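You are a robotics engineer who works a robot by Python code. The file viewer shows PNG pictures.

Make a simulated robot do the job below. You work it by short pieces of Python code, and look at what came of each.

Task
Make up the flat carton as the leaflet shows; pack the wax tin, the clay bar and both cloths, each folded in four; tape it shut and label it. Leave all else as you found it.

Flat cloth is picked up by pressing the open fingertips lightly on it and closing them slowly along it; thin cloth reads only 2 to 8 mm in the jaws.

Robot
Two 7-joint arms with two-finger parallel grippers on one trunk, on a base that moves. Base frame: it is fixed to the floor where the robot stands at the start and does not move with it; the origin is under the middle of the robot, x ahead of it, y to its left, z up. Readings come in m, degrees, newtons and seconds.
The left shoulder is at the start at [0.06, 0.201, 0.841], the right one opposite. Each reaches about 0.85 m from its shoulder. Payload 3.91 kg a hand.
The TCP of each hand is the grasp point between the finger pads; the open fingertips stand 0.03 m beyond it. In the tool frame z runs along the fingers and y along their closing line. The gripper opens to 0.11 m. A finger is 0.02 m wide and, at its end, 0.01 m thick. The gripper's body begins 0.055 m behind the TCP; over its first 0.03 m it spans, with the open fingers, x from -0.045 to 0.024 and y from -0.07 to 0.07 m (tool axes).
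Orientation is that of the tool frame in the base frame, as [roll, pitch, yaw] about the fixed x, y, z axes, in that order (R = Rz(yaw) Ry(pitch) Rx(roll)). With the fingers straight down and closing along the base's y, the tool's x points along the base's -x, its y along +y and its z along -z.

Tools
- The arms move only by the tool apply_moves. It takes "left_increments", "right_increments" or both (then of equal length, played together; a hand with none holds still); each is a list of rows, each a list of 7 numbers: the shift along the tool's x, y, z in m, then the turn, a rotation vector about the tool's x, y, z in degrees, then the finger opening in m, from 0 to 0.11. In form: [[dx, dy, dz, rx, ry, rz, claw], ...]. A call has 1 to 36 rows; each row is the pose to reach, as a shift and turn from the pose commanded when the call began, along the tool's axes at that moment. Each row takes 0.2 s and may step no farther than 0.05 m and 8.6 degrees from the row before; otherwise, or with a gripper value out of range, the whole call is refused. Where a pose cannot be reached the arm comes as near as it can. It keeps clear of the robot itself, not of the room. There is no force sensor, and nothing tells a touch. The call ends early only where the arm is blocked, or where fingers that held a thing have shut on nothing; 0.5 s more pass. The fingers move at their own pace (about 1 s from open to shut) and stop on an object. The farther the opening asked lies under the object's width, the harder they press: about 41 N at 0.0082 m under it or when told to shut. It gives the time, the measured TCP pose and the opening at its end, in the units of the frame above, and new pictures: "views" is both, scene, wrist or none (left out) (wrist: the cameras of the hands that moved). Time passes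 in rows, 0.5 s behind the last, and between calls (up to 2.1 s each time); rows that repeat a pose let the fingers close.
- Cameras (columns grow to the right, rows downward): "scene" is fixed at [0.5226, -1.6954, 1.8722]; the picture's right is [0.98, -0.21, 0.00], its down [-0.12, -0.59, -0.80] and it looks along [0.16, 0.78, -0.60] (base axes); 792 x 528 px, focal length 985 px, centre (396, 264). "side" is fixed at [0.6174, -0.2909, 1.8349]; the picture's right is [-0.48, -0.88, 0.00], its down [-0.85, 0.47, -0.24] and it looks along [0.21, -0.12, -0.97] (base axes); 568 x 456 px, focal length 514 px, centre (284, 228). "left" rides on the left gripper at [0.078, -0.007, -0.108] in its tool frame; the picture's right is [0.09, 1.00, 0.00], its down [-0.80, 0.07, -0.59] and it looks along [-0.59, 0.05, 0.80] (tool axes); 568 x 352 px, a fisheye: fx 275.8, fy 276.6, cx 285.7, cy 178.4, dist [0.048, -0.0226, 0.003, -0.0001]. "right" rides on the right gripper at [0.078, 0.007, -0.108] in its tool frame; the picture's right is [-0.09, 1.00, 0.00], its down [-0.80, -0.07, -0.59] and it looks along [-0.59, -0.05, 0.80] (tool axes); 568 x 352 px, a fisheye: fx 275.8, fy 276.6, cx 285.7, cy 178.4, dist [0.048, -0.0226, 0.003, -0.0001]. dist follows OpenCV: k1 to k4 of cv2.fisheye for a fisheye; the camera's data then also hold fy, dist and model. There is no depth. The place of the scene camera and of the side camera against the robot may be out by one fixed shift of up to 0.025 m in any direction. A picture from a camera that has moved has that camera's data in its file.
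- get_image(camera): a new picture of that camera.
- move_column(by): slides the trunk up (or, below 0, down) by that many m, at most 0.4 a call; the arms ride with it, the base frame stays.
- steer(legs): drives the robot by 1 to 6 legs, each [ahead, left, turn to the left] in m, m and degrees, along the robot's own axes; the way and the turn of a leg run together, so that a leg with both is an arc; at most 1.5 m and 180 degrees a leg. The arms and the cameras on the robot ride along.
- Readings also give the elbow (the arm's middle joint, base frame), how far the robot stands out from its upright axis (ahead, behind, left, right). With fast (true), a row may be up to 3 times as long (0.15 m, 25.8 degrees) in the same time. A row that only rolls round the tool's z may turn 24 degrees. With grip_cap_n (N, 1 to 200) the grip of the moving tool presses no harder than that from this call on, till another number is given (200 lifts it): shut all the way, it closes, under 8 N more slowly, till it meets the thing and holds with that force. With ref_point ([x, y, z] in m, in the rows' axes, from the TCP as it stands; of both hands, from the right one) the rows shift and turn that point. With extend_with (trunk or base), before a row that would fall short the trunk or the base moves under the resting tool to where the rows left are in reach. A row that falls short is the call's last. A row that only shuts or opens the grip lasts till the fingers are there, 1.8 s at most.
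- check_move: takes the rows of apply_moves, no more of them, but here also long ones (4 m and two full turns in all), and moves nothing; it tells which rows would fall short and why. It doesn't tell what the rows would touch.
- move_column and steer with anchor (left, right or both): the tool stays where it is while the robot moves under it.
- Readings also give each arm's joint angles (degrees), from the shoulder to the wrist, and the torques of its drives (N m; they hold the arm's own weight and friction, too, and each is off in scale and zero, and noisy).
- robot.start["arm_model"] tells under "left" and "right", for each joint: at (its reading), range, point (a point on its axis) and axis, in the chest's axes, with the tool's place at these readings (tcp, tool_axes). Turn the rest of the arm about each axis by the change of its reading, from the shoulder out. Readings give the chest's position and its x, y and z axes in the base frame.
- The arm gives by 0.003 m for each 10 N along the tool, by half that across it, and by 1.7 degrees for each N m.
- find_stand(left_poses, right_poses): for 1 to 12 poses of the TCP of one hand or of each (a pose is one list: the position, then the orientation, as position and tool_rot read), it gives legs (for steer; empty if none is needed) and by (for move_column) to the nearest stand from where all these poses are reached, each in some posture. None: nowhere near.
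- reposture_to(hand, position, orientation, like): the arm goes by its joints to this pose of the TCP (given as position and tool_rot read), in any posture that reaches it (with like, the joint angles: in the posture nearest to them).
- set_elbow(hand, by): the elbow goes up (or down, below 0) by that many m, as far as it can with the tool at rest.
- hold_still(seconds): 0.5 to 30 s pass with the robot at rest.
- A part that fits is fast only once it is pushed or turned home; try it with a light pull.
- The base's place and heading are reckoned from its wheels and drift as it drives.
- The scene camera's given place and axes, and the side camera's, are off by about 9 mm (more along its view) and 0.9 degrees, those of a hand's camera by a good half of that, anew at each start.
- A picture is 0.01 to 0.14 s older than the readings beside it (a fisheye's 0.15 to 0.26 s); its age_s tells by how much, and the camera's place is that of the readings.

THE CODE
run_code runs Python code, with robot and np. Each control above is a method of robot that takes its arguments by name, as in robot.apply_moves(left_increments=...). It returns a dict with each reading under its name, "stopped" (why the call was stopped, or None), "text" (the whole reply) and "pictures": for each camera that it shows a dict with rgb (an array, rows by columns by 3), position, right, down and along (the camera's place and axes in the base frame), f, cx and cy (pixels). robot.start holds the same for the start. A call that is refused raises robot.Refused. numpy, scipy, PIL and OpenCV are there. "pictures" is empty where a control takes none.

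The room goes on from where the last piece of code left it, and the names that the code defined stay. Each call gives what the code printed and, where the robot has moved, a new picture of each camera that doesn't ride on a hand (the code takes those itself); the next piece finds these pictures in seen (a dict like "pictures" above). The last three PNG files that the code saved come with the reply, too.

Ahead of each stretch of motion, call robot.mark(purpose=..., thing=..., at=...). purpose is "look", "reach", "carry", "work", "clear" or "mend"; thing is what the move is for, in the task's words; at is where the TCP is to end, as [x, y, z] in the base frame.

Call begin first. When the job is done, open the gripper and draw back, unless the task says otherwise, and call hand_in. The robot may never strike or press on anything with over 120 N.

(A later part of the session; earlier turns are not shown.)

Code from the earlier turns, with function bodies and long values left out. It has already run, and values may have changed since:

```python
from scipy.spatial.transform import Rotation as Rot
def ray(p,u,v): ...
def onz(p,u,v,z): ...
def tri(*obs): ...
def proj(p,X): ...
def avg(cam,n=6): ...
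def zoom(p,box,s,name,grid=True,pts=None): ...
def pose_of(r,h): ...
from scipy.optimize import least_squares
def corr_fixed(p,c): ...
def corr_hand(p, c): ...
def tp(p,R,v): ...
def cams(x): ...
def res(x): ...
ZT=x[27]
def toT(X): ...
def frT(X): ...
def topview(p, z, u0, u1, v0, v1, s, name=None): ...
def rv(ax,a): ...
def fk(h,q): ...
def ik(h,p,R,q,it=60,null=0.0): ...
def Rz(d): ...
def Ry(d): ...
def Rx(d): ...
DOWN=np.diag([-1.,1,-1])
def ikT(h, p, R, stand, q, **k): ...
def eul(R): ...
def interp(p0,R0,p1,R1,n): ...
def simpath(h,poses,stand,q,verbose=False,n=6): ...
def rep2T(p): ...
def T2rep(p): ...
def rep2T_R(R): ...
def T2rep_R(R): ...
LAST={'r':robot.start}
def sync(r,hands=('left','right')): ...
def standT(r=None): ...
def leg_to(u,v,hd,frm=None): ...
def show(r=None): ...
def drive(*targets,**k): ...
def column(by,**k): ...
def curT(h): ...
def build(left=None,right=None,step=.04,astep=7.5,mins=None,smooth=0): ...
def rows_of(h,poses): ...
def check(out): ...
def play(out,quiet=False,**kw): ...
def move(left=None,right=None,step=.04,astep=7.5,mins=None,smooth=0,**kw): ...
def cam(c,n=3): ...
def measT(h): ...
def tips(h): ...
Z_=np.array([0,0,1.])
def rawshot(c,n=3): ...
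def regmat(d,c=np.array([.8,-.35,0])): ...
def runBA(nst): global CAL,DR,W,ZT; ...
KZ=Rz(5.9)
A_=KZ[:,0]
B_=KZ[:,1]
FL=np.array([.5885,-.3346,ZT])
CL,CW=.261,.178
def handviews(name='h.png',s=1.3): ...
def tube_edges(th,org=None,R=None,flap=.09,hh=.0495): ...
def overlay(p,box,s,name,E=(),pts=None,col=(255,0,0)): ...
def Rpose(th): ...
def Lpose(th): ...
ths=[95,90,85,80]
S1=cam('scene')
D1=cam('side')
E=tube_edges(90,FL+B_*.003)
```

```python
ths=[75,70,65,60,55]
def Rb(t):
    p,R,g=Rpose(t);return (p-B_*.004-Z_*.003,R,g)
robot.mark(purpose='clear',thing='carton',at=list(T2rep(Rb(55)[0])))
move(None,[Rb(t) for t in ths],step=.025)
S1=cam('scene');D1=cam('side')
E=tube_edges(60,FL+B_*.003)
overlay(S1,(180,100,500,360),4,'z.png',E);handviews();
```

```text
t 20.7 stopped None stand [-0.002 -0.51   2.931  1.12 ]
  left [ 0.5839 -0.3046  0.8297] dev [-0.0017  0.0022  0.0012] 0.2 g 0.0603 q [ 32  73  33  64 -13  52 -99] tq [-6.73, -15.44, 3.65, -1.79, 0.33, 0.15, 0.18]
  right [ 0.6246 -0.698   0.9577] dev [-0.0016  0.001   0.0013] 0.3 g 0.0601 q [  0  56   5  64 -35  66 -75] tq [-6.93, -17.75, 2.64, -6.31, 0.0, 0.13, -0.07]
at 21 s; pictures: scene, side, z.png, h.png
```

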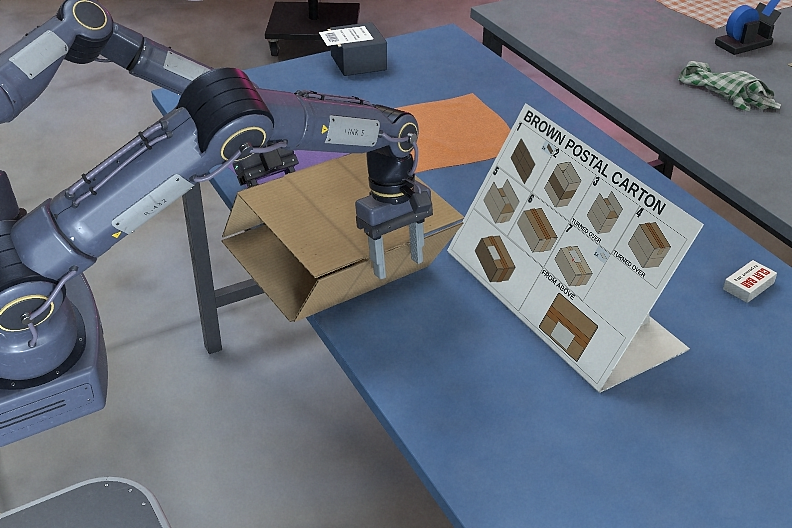

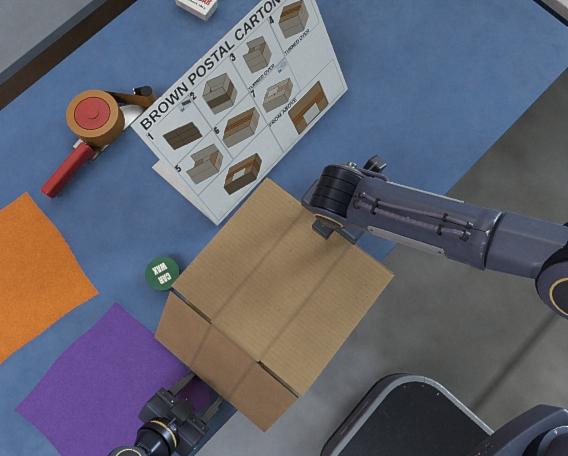

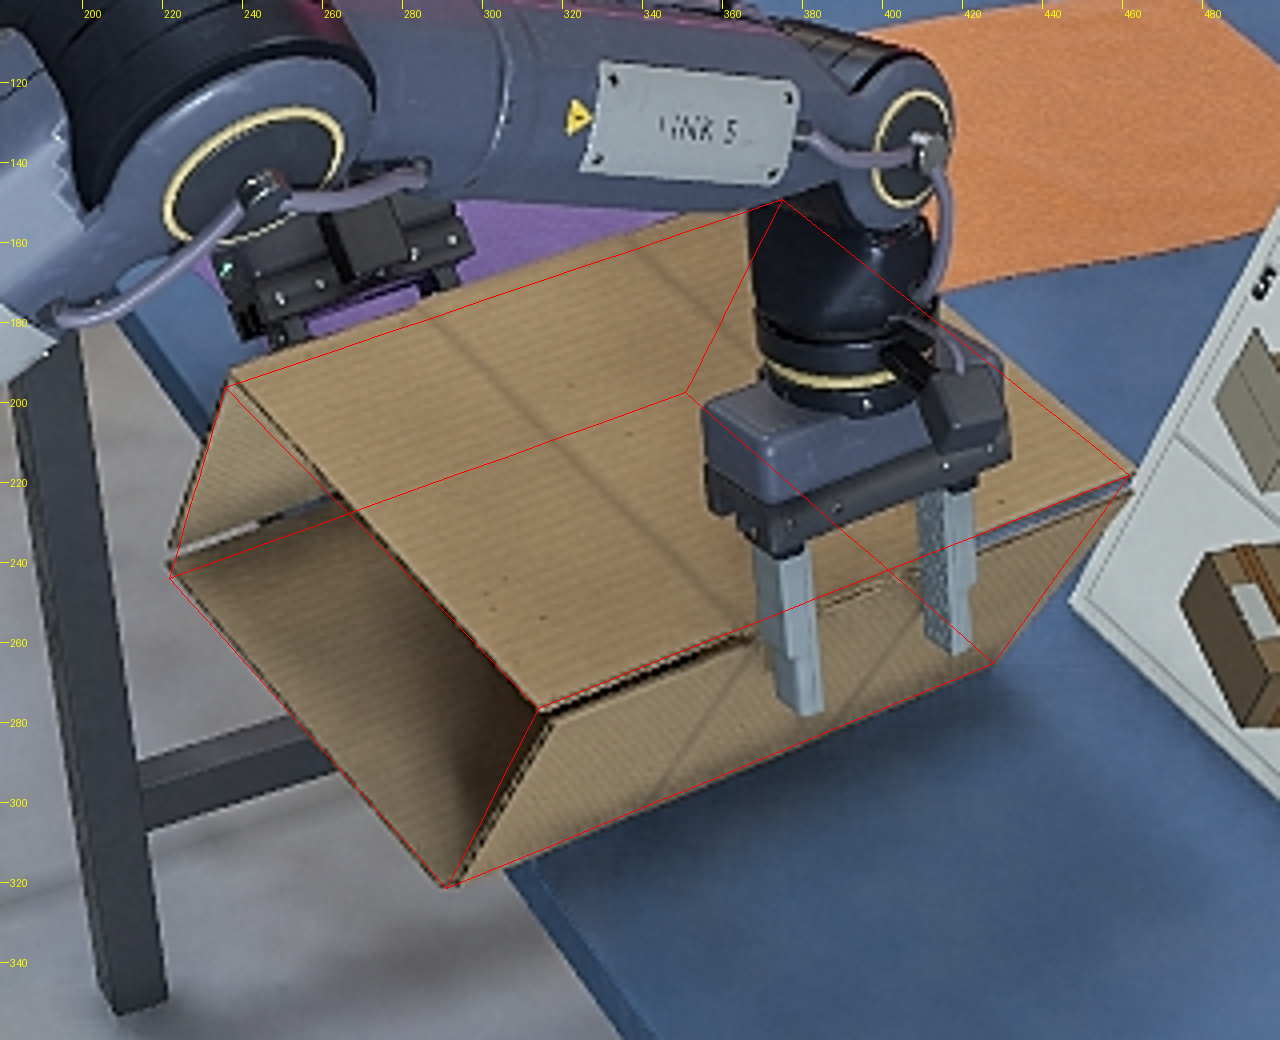

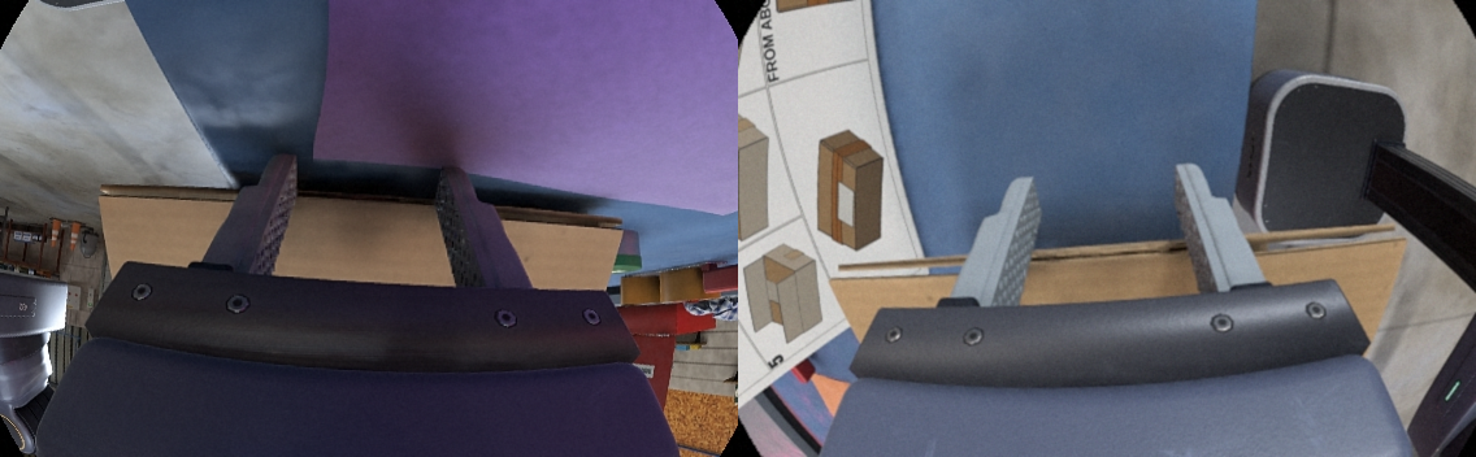

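```python
def K(a,b,z): return FL+A_*a+B_*b+Z_*z
def FW(pitch,yaw=5.9,roll=0): return Rz(yaw)@Ry(pitch-90)@DOWN@Rz(roll)
print(FW(20))
pL_,RL_,_=curT('left')
Lw=[(pL_-RL_[:,2]*.03+B_*.02,RL_,.06),(K(-.11,.10,.11),Rot.from_matrix([RL_,FW(35),FW(35)]).mean().as_matrix(),.06),(K(-.185,.04,.115),FW(35),.055),(K(-.18,.008,.11),FW(32),.05),(K(-.115,.008,.085),FW(18),.05)]
o=build(Lw,None,smooth=1);check(o)
q=LAST['r']['left_joint angles']
st_=standT()
res_=simpath('left',[w[:2] for w in Lw],st_,q,True)
res_=simpath('left',[([.5,-.38,1.02],FW(60)),([.55,-.39,1.08],FW(108,0))],st_,res_[-1][2],True)
res_=simpath('left',[([.64,-.39,1.052],FW(108,0))],(.1,-.51,3,1.12),res_[-1][2],True)
```

```text
[[-0.3402 -0.1028  0.9347]
 [-0.0352  0.9947  0.0966]
 [-0.9397  0.     -0.342 ]]
18 rows: every row is in reach
left [ 0.582 -0.267  0.851] err 0.0000 mar 46 [  35.   72.   36.   60.  -15.   59. -100.] elb [ 0.3  -0.08  1.15]
left [ 0.469 -0.246  0.909] err 0.0000 mar 28 [ 56.  49.  39. 124.  -3. -24. -68.] elb [ 0.18 -0.02  1.26]
left [ 0.4   -0.314  0.914] err 0.0000 mar 9 [ 33.  61.  33. 143.  15. -82. -51.] elb [ 0.28 -0.08  1.22]
left [ 0.409 -0.345  0.909] err 0.0000 mar 12 [ 18.  64.  24. 140.  18. -87. -40.] elb [ 0.33 -0.15  1.23]
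left [ 0.473 -0.338  0.884] err 0.0000 mar 23 [ 12.  71.  11. 126.   4. -92. -31.] elb [ 0.35 -0.19  1.2 ]
left [ 0.5  -0.38  1.02] err 0.0000 mar 41 [  -4.   34.   20.  111.  103.  -40. -100.] elb [ 0.23 -0.21  1.39]
left [ 0.55 -0.39  1.08] err 0.0000 mar 6 [   2.   64.   51.   48.  128. -109. -147.] elb [ 0.35 -0.23  1.25]
left [ 0.64  -0.39   1.052] err 0.0000 mar 8 [   7.   67.   59.   55.  122. -107. -142.] elb [ 0.45 -0.21  1.23]
at 21 s; pictures: scene, side
```

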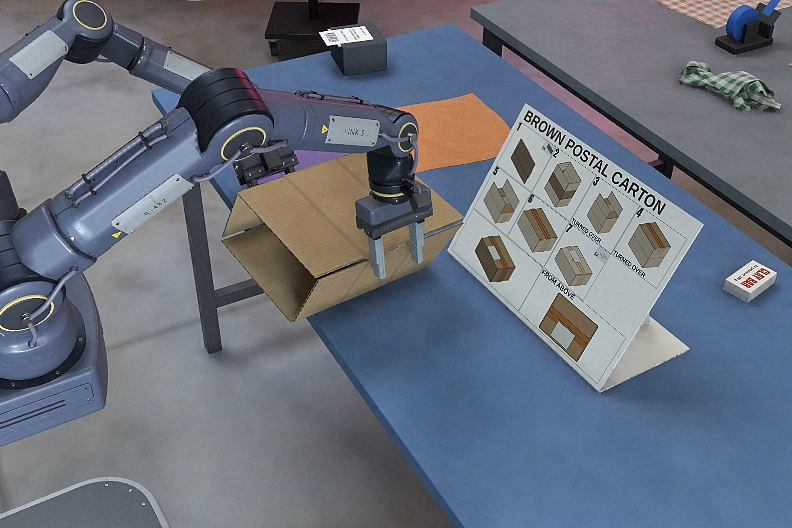

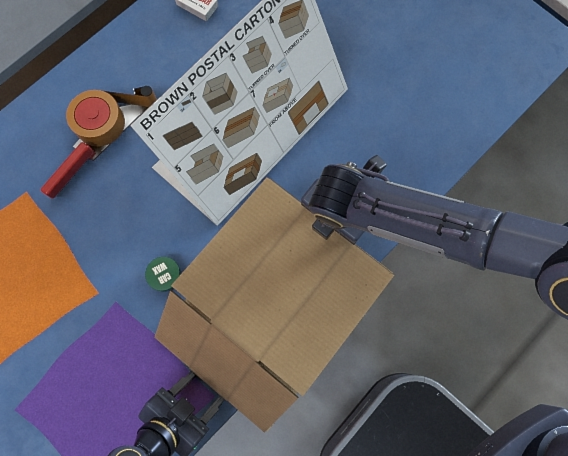

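```python
ths=[61,67,73,79,85,91]
robot.mark(purpose='work',thing='carton',at=list(T2rep(Rpose(91)[0])))
move(None,[Rpose(t) for t in ths],step=.025,quiet=True)
robot.mark(purpose='reach',thing='carton flap',at=list(T2rep(Lw[3][0])))
move(Lw[:4],None,smooth=1,step=[.02,.045,.045,.04])
S1=cam('scene');D1=cam('side')
E=tube_edges(92,FL+B_*.003)
overlay(S1,(140,100,460,360),4,'z.png',E);
L1=cam('left');overlay(L1,(0,0,568,352),2,'z2.png',E)
```

```text
t 26.2 stopped None stand [-0.002 -0.51   2.931  1.12 ]
  left [ 0.4057 -0.3418  0.9097] dev [-0.003   0.0033  0.0008] 0.5 g 0.0497 q [ 40  78  44 142  10 -95 -66] tq [-5.5, -10.13, 4.31, 1.62, -1.28, -0.13, 0.09]
  right [ 0.6142 -0.5925  0.9925] dev [-0.001   0.0011  0.0037] 0.3 g 0.0598 q [-18  62   1  57 -42  79 -60] tq [-5.96, -16.05, 2.07, -5.29, 0.12, 0.05, 0.11]
at 26 s; pictures: scene, side, z.png, z2.png
```

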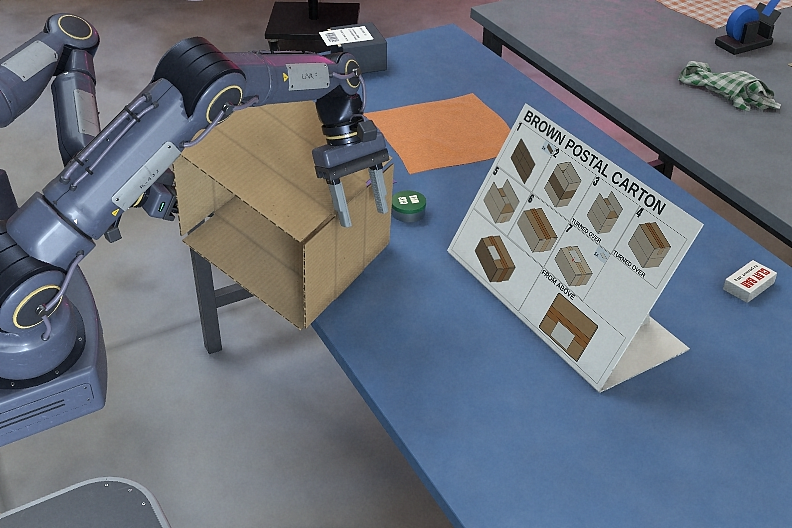

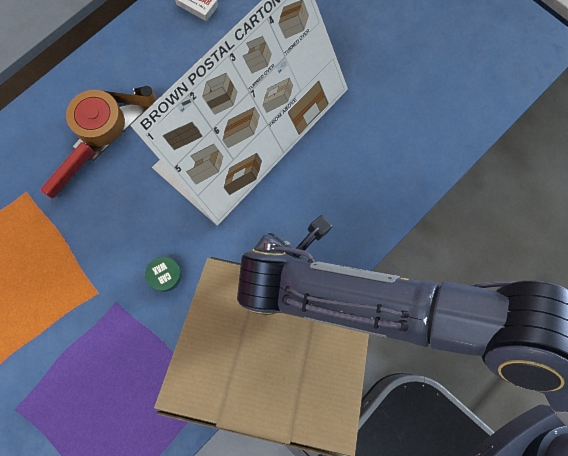

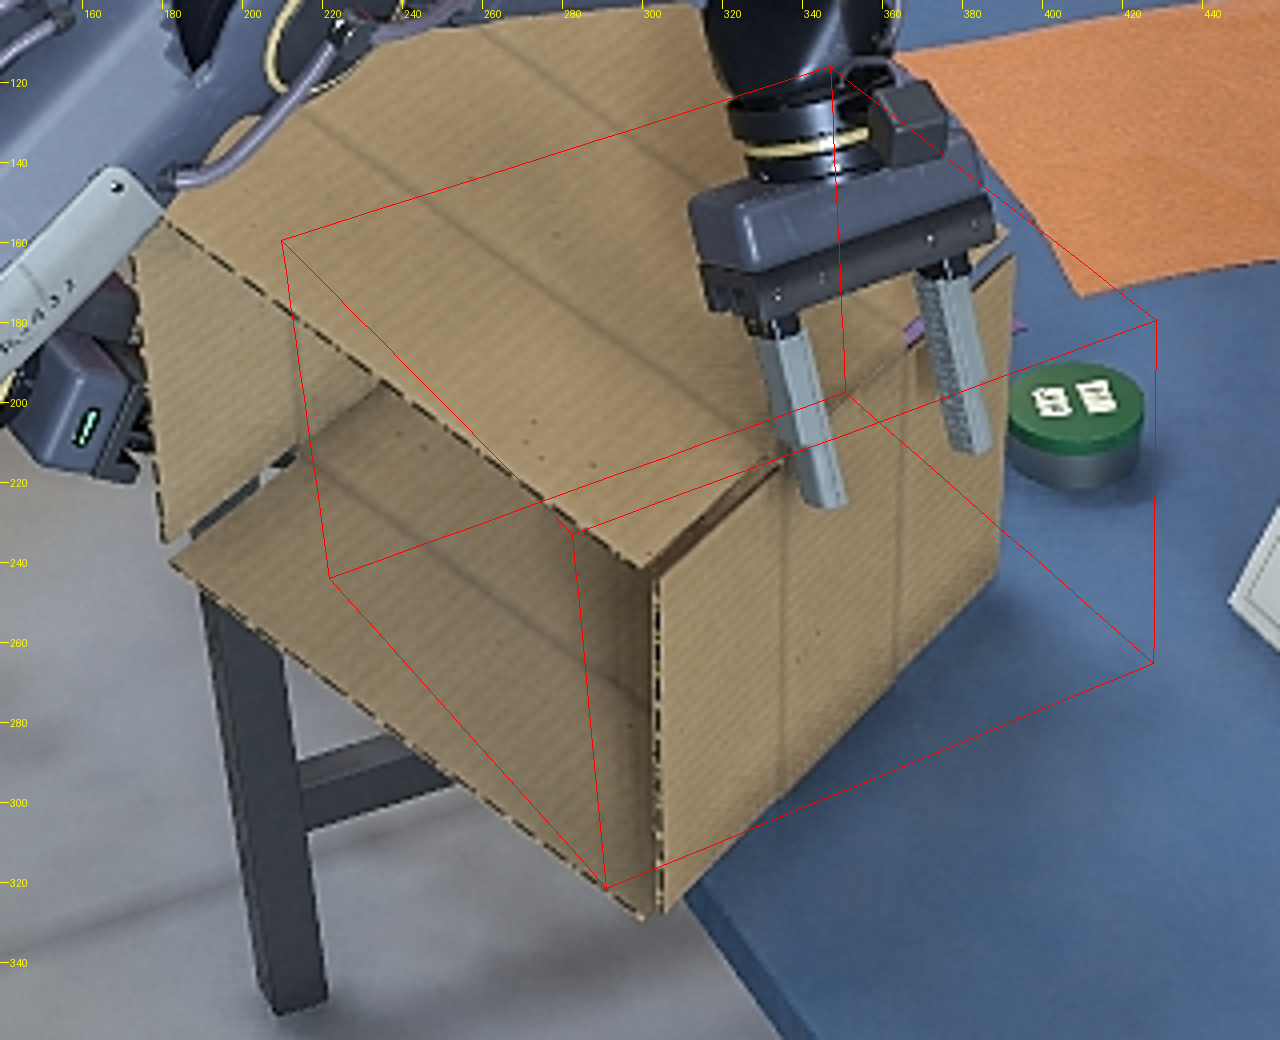

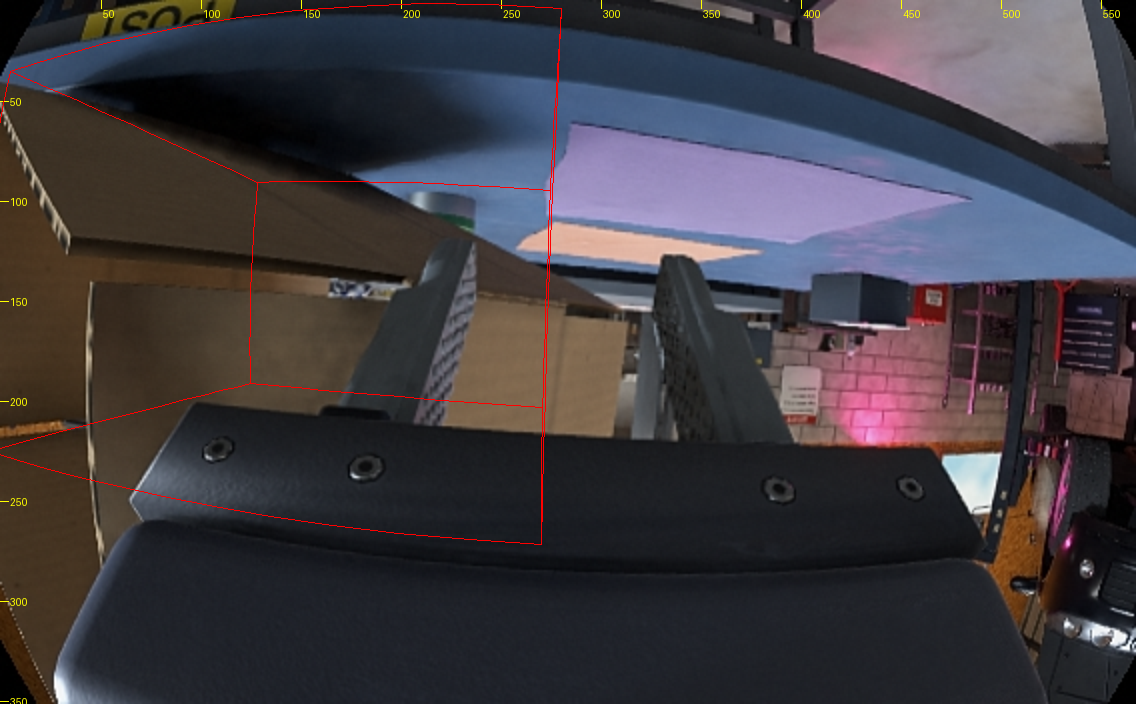

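```python
zoom(D1,(130,230,400,456),4.5,'z.png')
R1=cam('right');zoom(R1,(0,0,568,352),2,'z2.png')
def tube_pts(x,CLx=.264,CWx=.180):
    org=x[:3];R=Rot.from_euler('xyz',x[3:6],degrees=True).as_matrix();t=np.radians(x[6])
    c=[np.array([0,0,0.]),np.array([0,-CLx,0]),np.array([0,-CLx-CWx*np.cos(t),CWx*np.sin(t)]),np.array([0,-CWx*np.cos(t),CWx*np.sin(t)])]
    def f(panel,end,a):
        p0,p1=c[panel],c[(panel+1)%4];d=(p1-p0)/np.linalg.norm(p1-p0)
        p=p0+d*.004 if end==0 else p1-d*.004
        return org+R@(p+[a,0,0])
    return f,[(org+R@(c[i]+[a,0,0]),org+R@(c[(i+1)%4]+[a,0,0])) for i in range(4) for a in(-.1395,-.0495,.0495,.1395)]+[(org+R@(c[i]+[-.1395,0,0]),org+R@(c[i]+[.1395,0,0])) for i in range(4)]
N,F=-.1395,.1395
ob=[(S1,(0,0,N),(181.5,240)),(S1,(0,1,N),(300,329)),(S1,(1,0,N),(305,327)),(S1,(1,1,N),(304,243.5)),(S1,(2,0,N),(301,242)),(S1,(2,0,F),(391,157)),(S1,(1,1,F),(393,163)),(S1,(1,0,F),(389,241)),(D1,(2,0,F),(207,258)),(D1,(2,1,F),(155,409)),(L1,(0,0,N),(34,121))]
def fit_tube(ob,x0):
    def r_(x):
        f,_=tube_pts(x);return np.concatenate([(proj(p,f(*k))[0]-uv)/(3 if p.get('model') else 1) for p,k,uv in ob])
    s=least_squares(r_,x0,x_scale=[.01]*3+[1]*4);print(s.x,s.fun.round(1));return s.x
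xt=fit_tube(ob,[.5,-.33,.85,10,0,30,80])
f,E=tube_pts(xt);overlay(S1,(140,80,460,360),4,'z3.png',E)
for k in[(0,0,N),(0,0,F),(0,1,N),(0,1,F),(2,0,N),(2,0,F),(2,1,N),(2,1,F)]: print(k,f(*k))
Rt=Rot.from_euler('xyz',xt[3:6],degrees=True).as_matrix()
print((tips('left')-xt[:3])@Rt);print((tips('right')-xt[:3])@Rt)
p,R,g=measT('left');print(np.array([p+R@np.array([x_,y_,-.055]) for x_ in(-.045,.024) for y_ in(-.07,.07)]+[p+R@np.array([.078,0,-.108])]).__sub__(xt[:3])@Rt)
```

```text
[  0.472   -0.3525   0.8975  21.1787   0.2212  32.6008 108.3773] [-0.4 -0.3  2.3 -1.2 -0.8  0.4 -0.7  1.   0.2 -1.   0.2  1.9 -0.  -0.9 -0.6  0.   0.5 -0.3  0.2  0.4  0.3  0.1]
(0, 0, -0.1395) [ 0.3565 -0.4308  0.8966]
(0, 0, 0.1395) [ 0.5915 -0.2805  0.8955]
(0, 1, -0.1395) [ 0.4848 -0.6321  0.8041]
(0, 1, 0.1395) [ 0.7198 -0.4817  0.803 ]
(2, 0, -0.1395) [ 0.4901 -0.6391  0.9839]
(2, 0, 0.1395) [ 0.7252 -0.4888  0.9828]
(2, 1, -0.1395) [ 0.3618 -0.4378  1.0764]
(2, 1, 0.1395) [ 0.5969 -0.2875  1.0753]
[[-0.0338  0.0098  0.0011]
 [-0.0433  0.0081 -0.0164]
 [-0.0378  0.0023  0.004 ]
 [-0.0473  0.0006 -0.0135]
 [-0.0116  0.0513 -0.0151]
 [-0.0212  0.0496 -0.0326]
 [-0.0076  0.0588 -0.018 ]
 [-0.0172  0.0571 -0.0355]]
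[[ 0.0161 -0.2511  0.1653]
 [ 0.0078 -0.2639  0.1783]
 [ 0.0242 -0.2548  0.1668]
 [ 0.0159 -0.2676  0.1797]
 [-0.0374 -0.2263  0.1556]
 [-0.0457 -0.2392  0.1686]
 [-0.0455 -0.2226  0.1542]
 [-0.0538 -0.2354  0.1671]]
[[-0.1016  0.0215  0.0769]
 [-0.0393  0.1383  0.0314]
 [-0.1345  0.0155  0.0166]
 [-0.0722  0.1323 -0.029 ]
 [-0.1693  0.098  -0.0344]]
at 26 s; pictures: z.png, z2.png, z3.png
```

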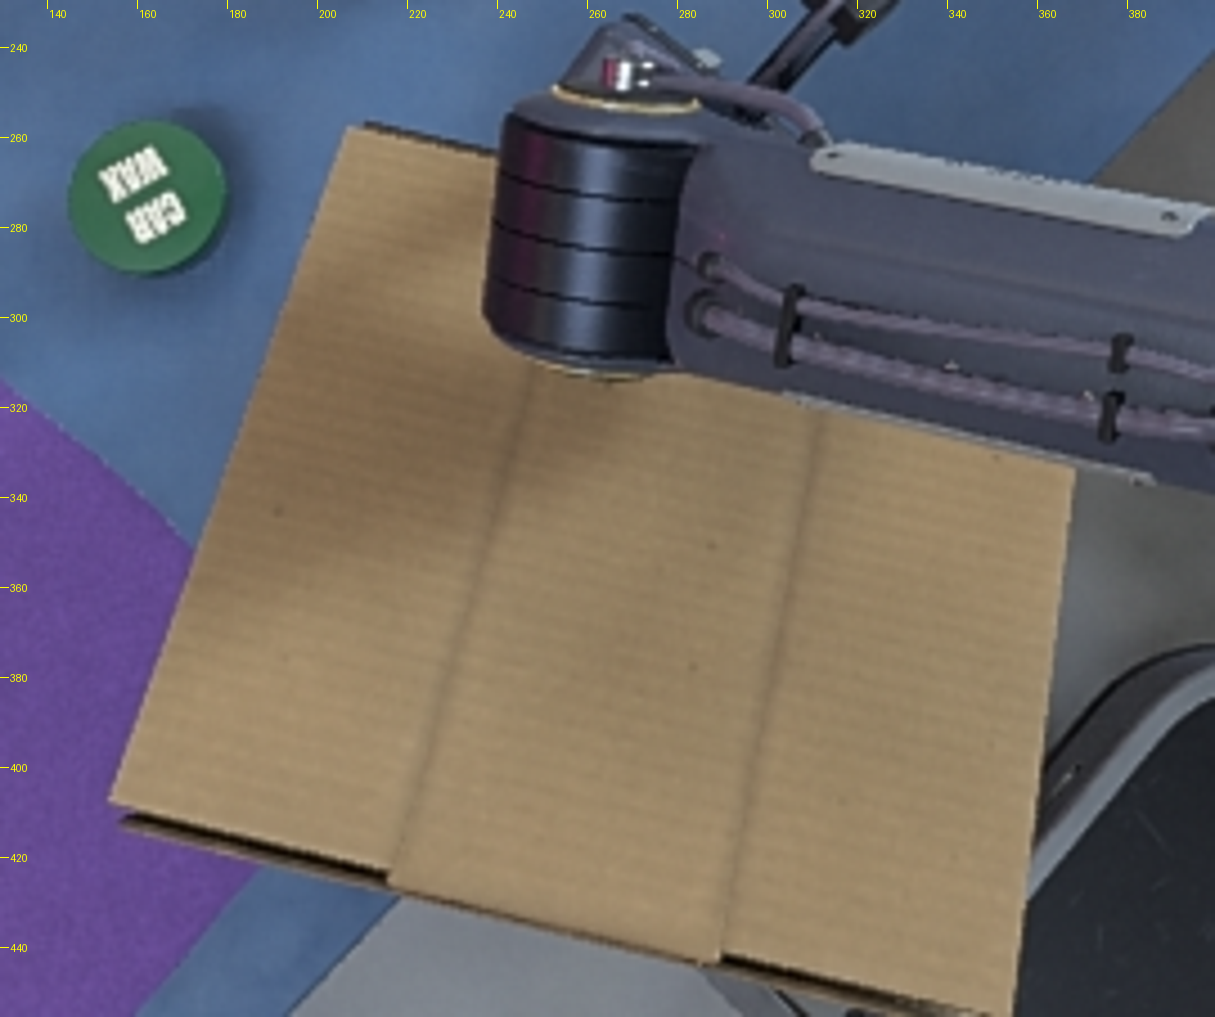

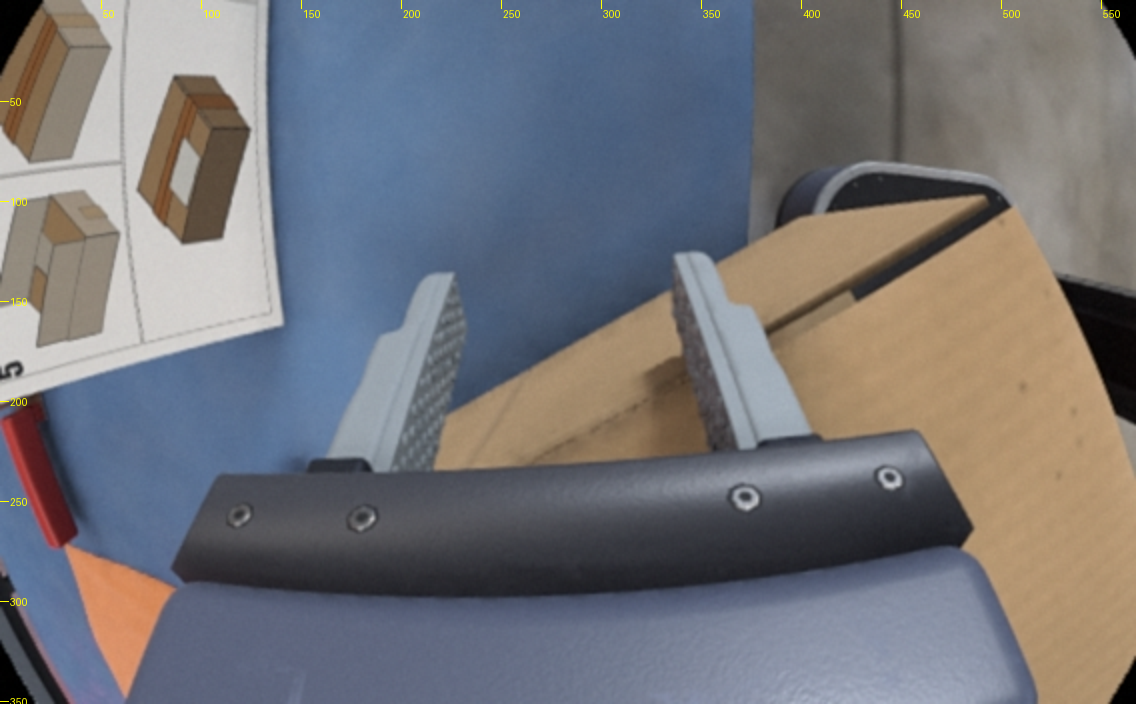

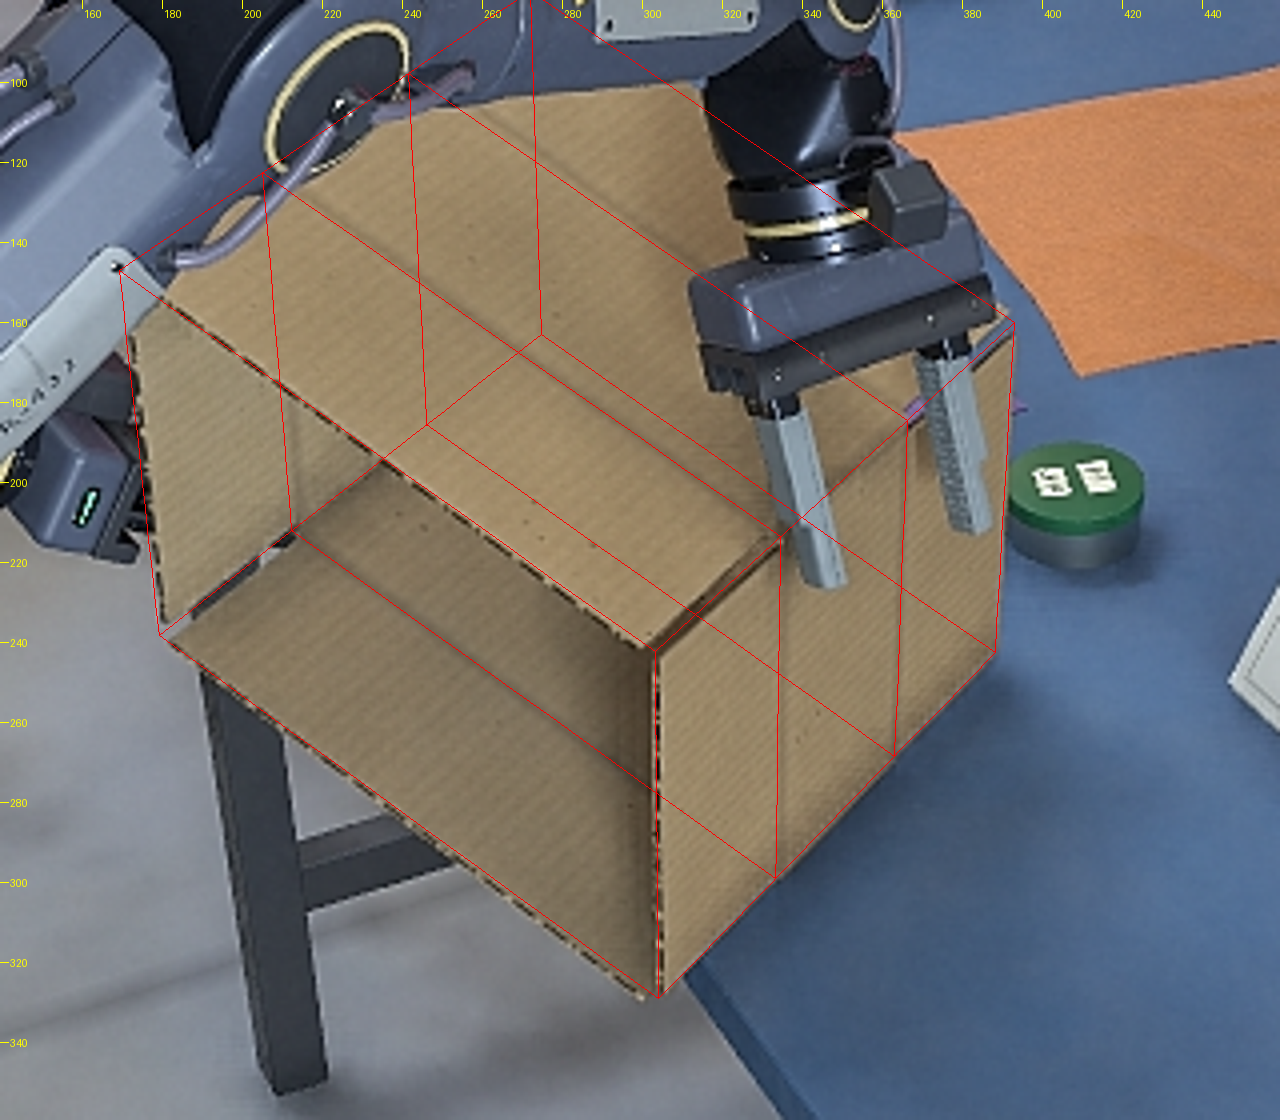

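```python
pL_,RL_,gL=curT('left')
c0=xt[:3]+Rt@np.array([-.04,0,0])
piv=f(1,0,-.04);piv[2]=ZT+.002
cl=RL_.T@(c0-pL_)
print('contact in tool',cl,'piv',piv)
piv1=K(-.04,-.261,.002)
Lw=[]
for s in np.linspace(0,1,9)[1:]:
    yaw=32.6+(5.9-32.6)*s;roll=21.2+(4.2-21.2)*s
    pv=piv+(piv1-piv)*s
    c=pv+Rz(yaw)@Rx(roll)@np.array([0,.264,0])+(c0-(piv+Rz(32.6)@Rx(21.2)@np.array([0,.264,0])))*(1-s)
    R=Rz(yaw-32.6)@RL_
    Lw.append((c-R@cl,R,gL))
p,R,g=Lw[-1]
print(p,[ (p+R@np.array([.01,y,.03]))[2]-ZT for y in(-.034,.034)], p+R@np.array([.078,0,-.108]))
pR_,RR_,gR=curT('right')
Rw=[(pR_+Z_*.0015,RR_,gR)]*8
o=build(Lw,Rw,step=.03);check(o)
```

```text
contact in tool [-0.0045 -0.0318  0.0285] piv [ 0.5708 -0.5818  0.8009]
[ 0.5349 -0.2973  0.8316] [np.float64(0.008241457801220875), np.float64(0.008241457801220875)] [ 0.4107 -0.2501  0.8226]
8 rows: every row is in reach
at 26 s; pictures: scene, side
```

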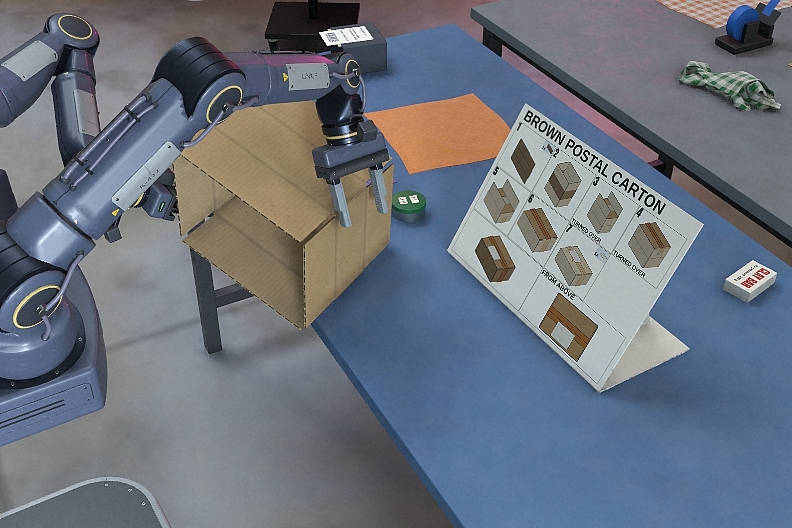

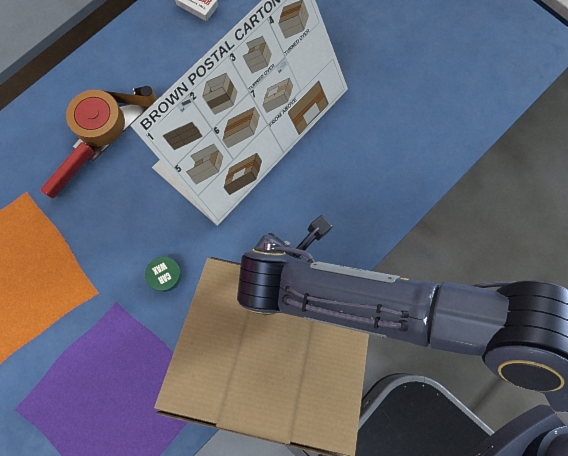

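```python
robot.mark(purpose='mend',thing='carton',at=list(T2rep(Lw[-1][0])))
play(o)
S1=cam('scene');D1=cam('side')
E=tube_edges(92,FL+B_*.003)
overlay(S1,(160,100,480,360),4,'z.png',E);overlay(D1,(110,200,400,456),4,'z2.png',E);handviews();
```

```text
t 28.2 stopped None stand [-0.002 -0.51   2.931  1.12 ]
  left [ 0.5333 -0.2948  0.8316] dev [-0.0016  0.0025  0.    ] 0.3 g 0.0499 q [ 51  72  38 110 -12 -31 -69] tq [-5.28, -12.69, 5.73, 1.15, -0.75, -0.44, 0.21]
  right [ 0.6149 -0.5923  0.9916] dev [-0.0003  0.0013  0.0013] 0.3 g 0.0601 q [-18  62   1  57 -42  78 -60] tq [-6.84, -18.88, 1.64, -5.87, -0.23, 0.17, 0.02]
at 28 s; pictures: scene, side, z.png, z2.png, h.png
```

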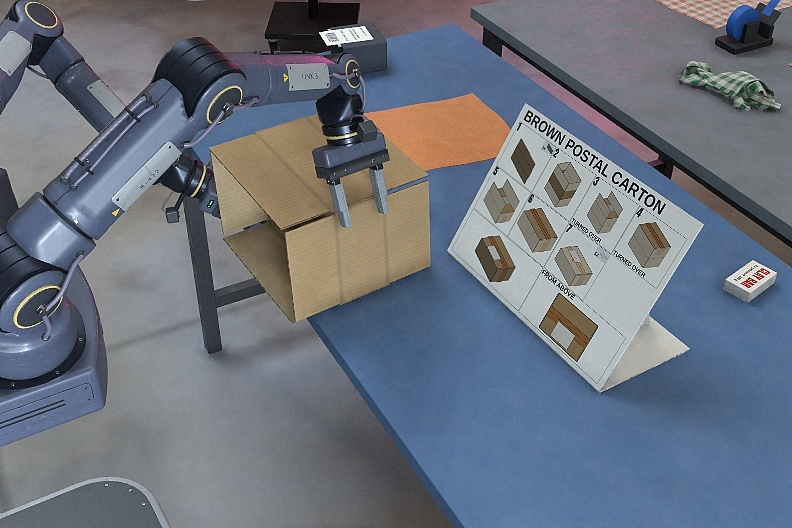

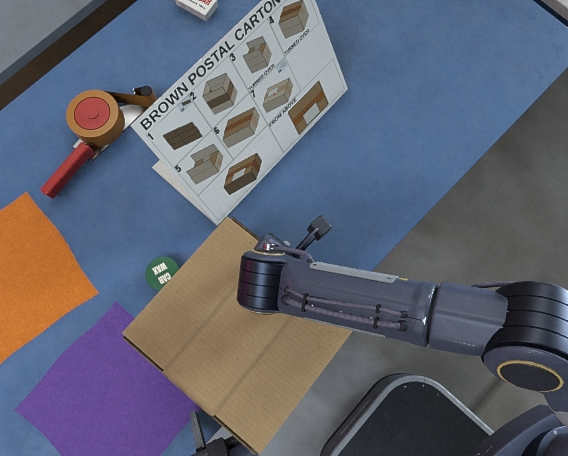

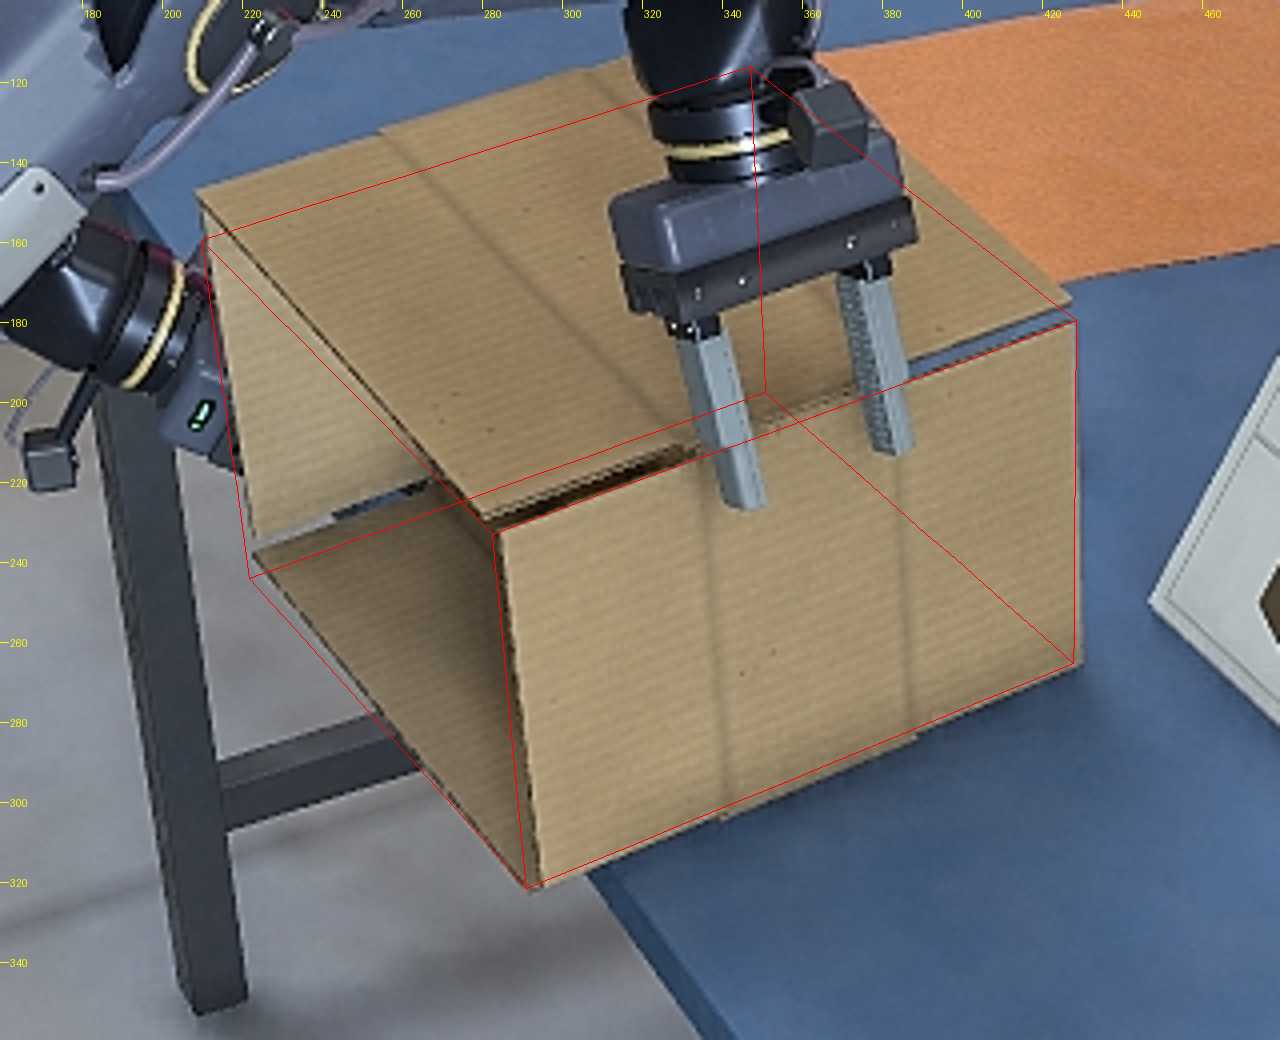

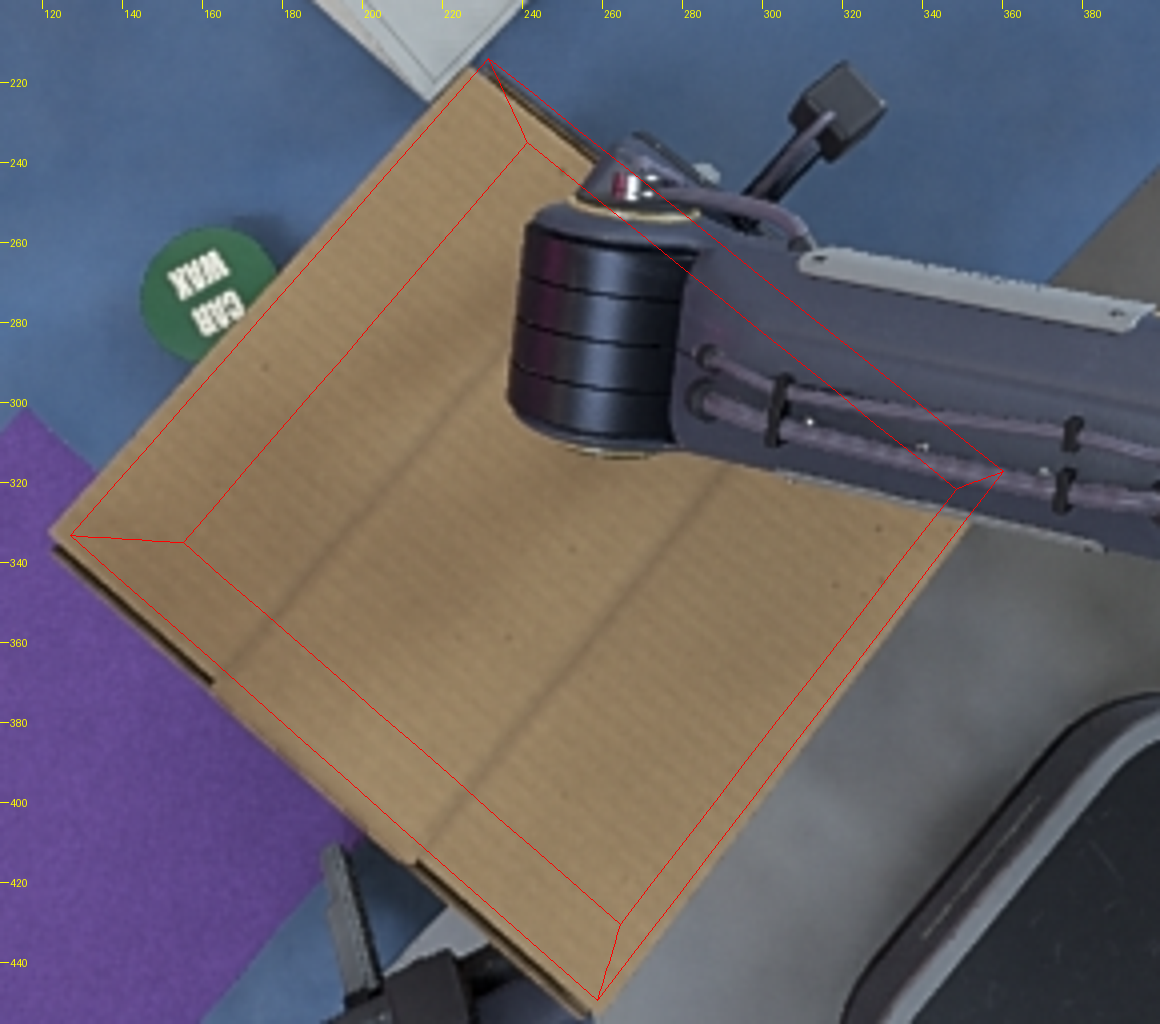

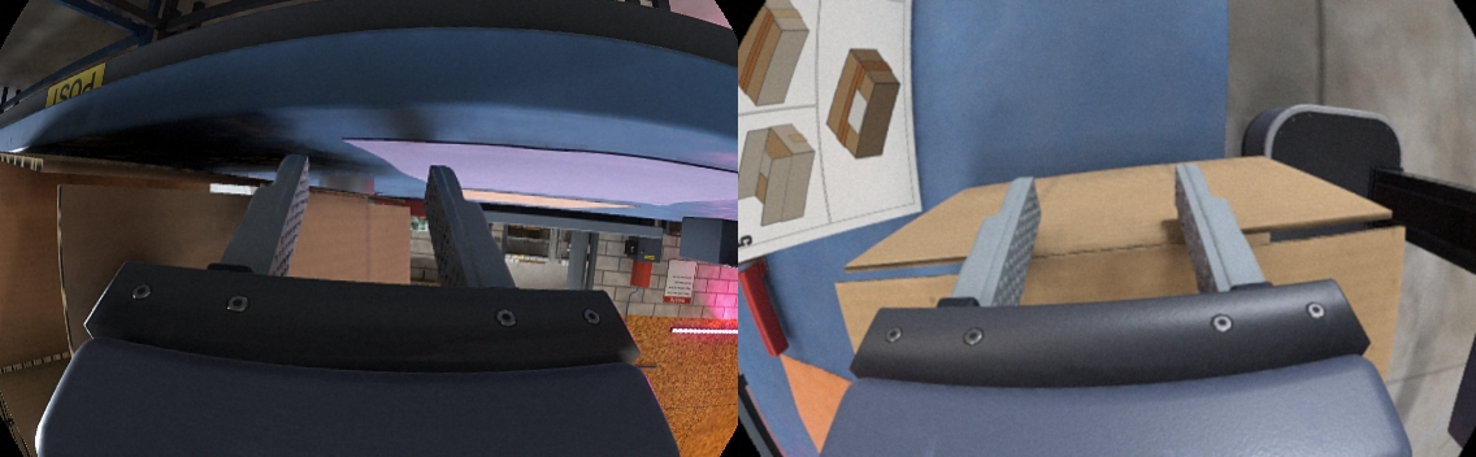

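```python
pR_,RR_,gR=curT('right');pL_,RL_,gL=curT('left')
cr=np.array([-.01,0,.008]);fold=pR_+RR_@cr
Rw=[]
for t in(30,38,45):
    R=KZ@Rx(-t)@Rz(90)@DOWN;Rw.append((fold-R@cr,R,gR))
Rw.append((Rw[-1][0]-Z_*.004,R,gR))
robot.mark(purpose='work',thing='carton',at=list(T2rep(Rw[-1][0])))
move(None,Rw,astep=8.2,mins=[1,1,1,2])
robot.mark(purpose='clear',thing='carton',at=list(T2rep(pL_+B_*.025)))
move([(pL_+B_*.025,RL_,gL)],None,step=.01)
S1=cam('scene');D1=cam('side')
overlay(S1,(160,100,480,360),4,'z.png',E);handviews();
```

```text
t 29.5 stopped None stand [-0.002 -0.51   2.931  1.12 ]
  left [ 0.5332 -0.2949  0.8315] dev [-0.0017  0.0024 -0.0001] 0.4 g 0.0499 q [ 51  72  38 110 -12 -31 -69] tq [-5.32, -13.33, 5.73, 1.16, -0.67, -0.34, 0.18]
  right [ 0.6139 -0.5865  0.9907] dev [-0.0008  0.0023  0.0028] 0.3 g 0.0601 q [-26  73  -8  50 -51  90 -55] tq [-5.94, -18.25, 0.34, -5.65, -0.33, 0.2, 0.03]
t 31.0 stopped None stand [-0.002 -0.51   2.931  1.12 ]
  left [ 0.5314 -0.2719  0.8324] dev [-0.001   0.0005  0.0008] 0.3 g 0.0499 q [ 55  71  39 110 -15 -27 -68] tq [-4.71, -12.55, 4.67, 0.27, -0.4, -0.59, 0.11]
  right [ 0.6137 -0.5869  0.9899] dev [-0.001   0.0019  0.002 ] 0.1 g 0.0601 q [-26  73  -8  50 -51  90 -56] tq [-6.42, -18.58, 0.48, -5.67, -0.39, 0.36, -0.02]
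at 31 s; pictures: scene, side, z.png, h.png
```

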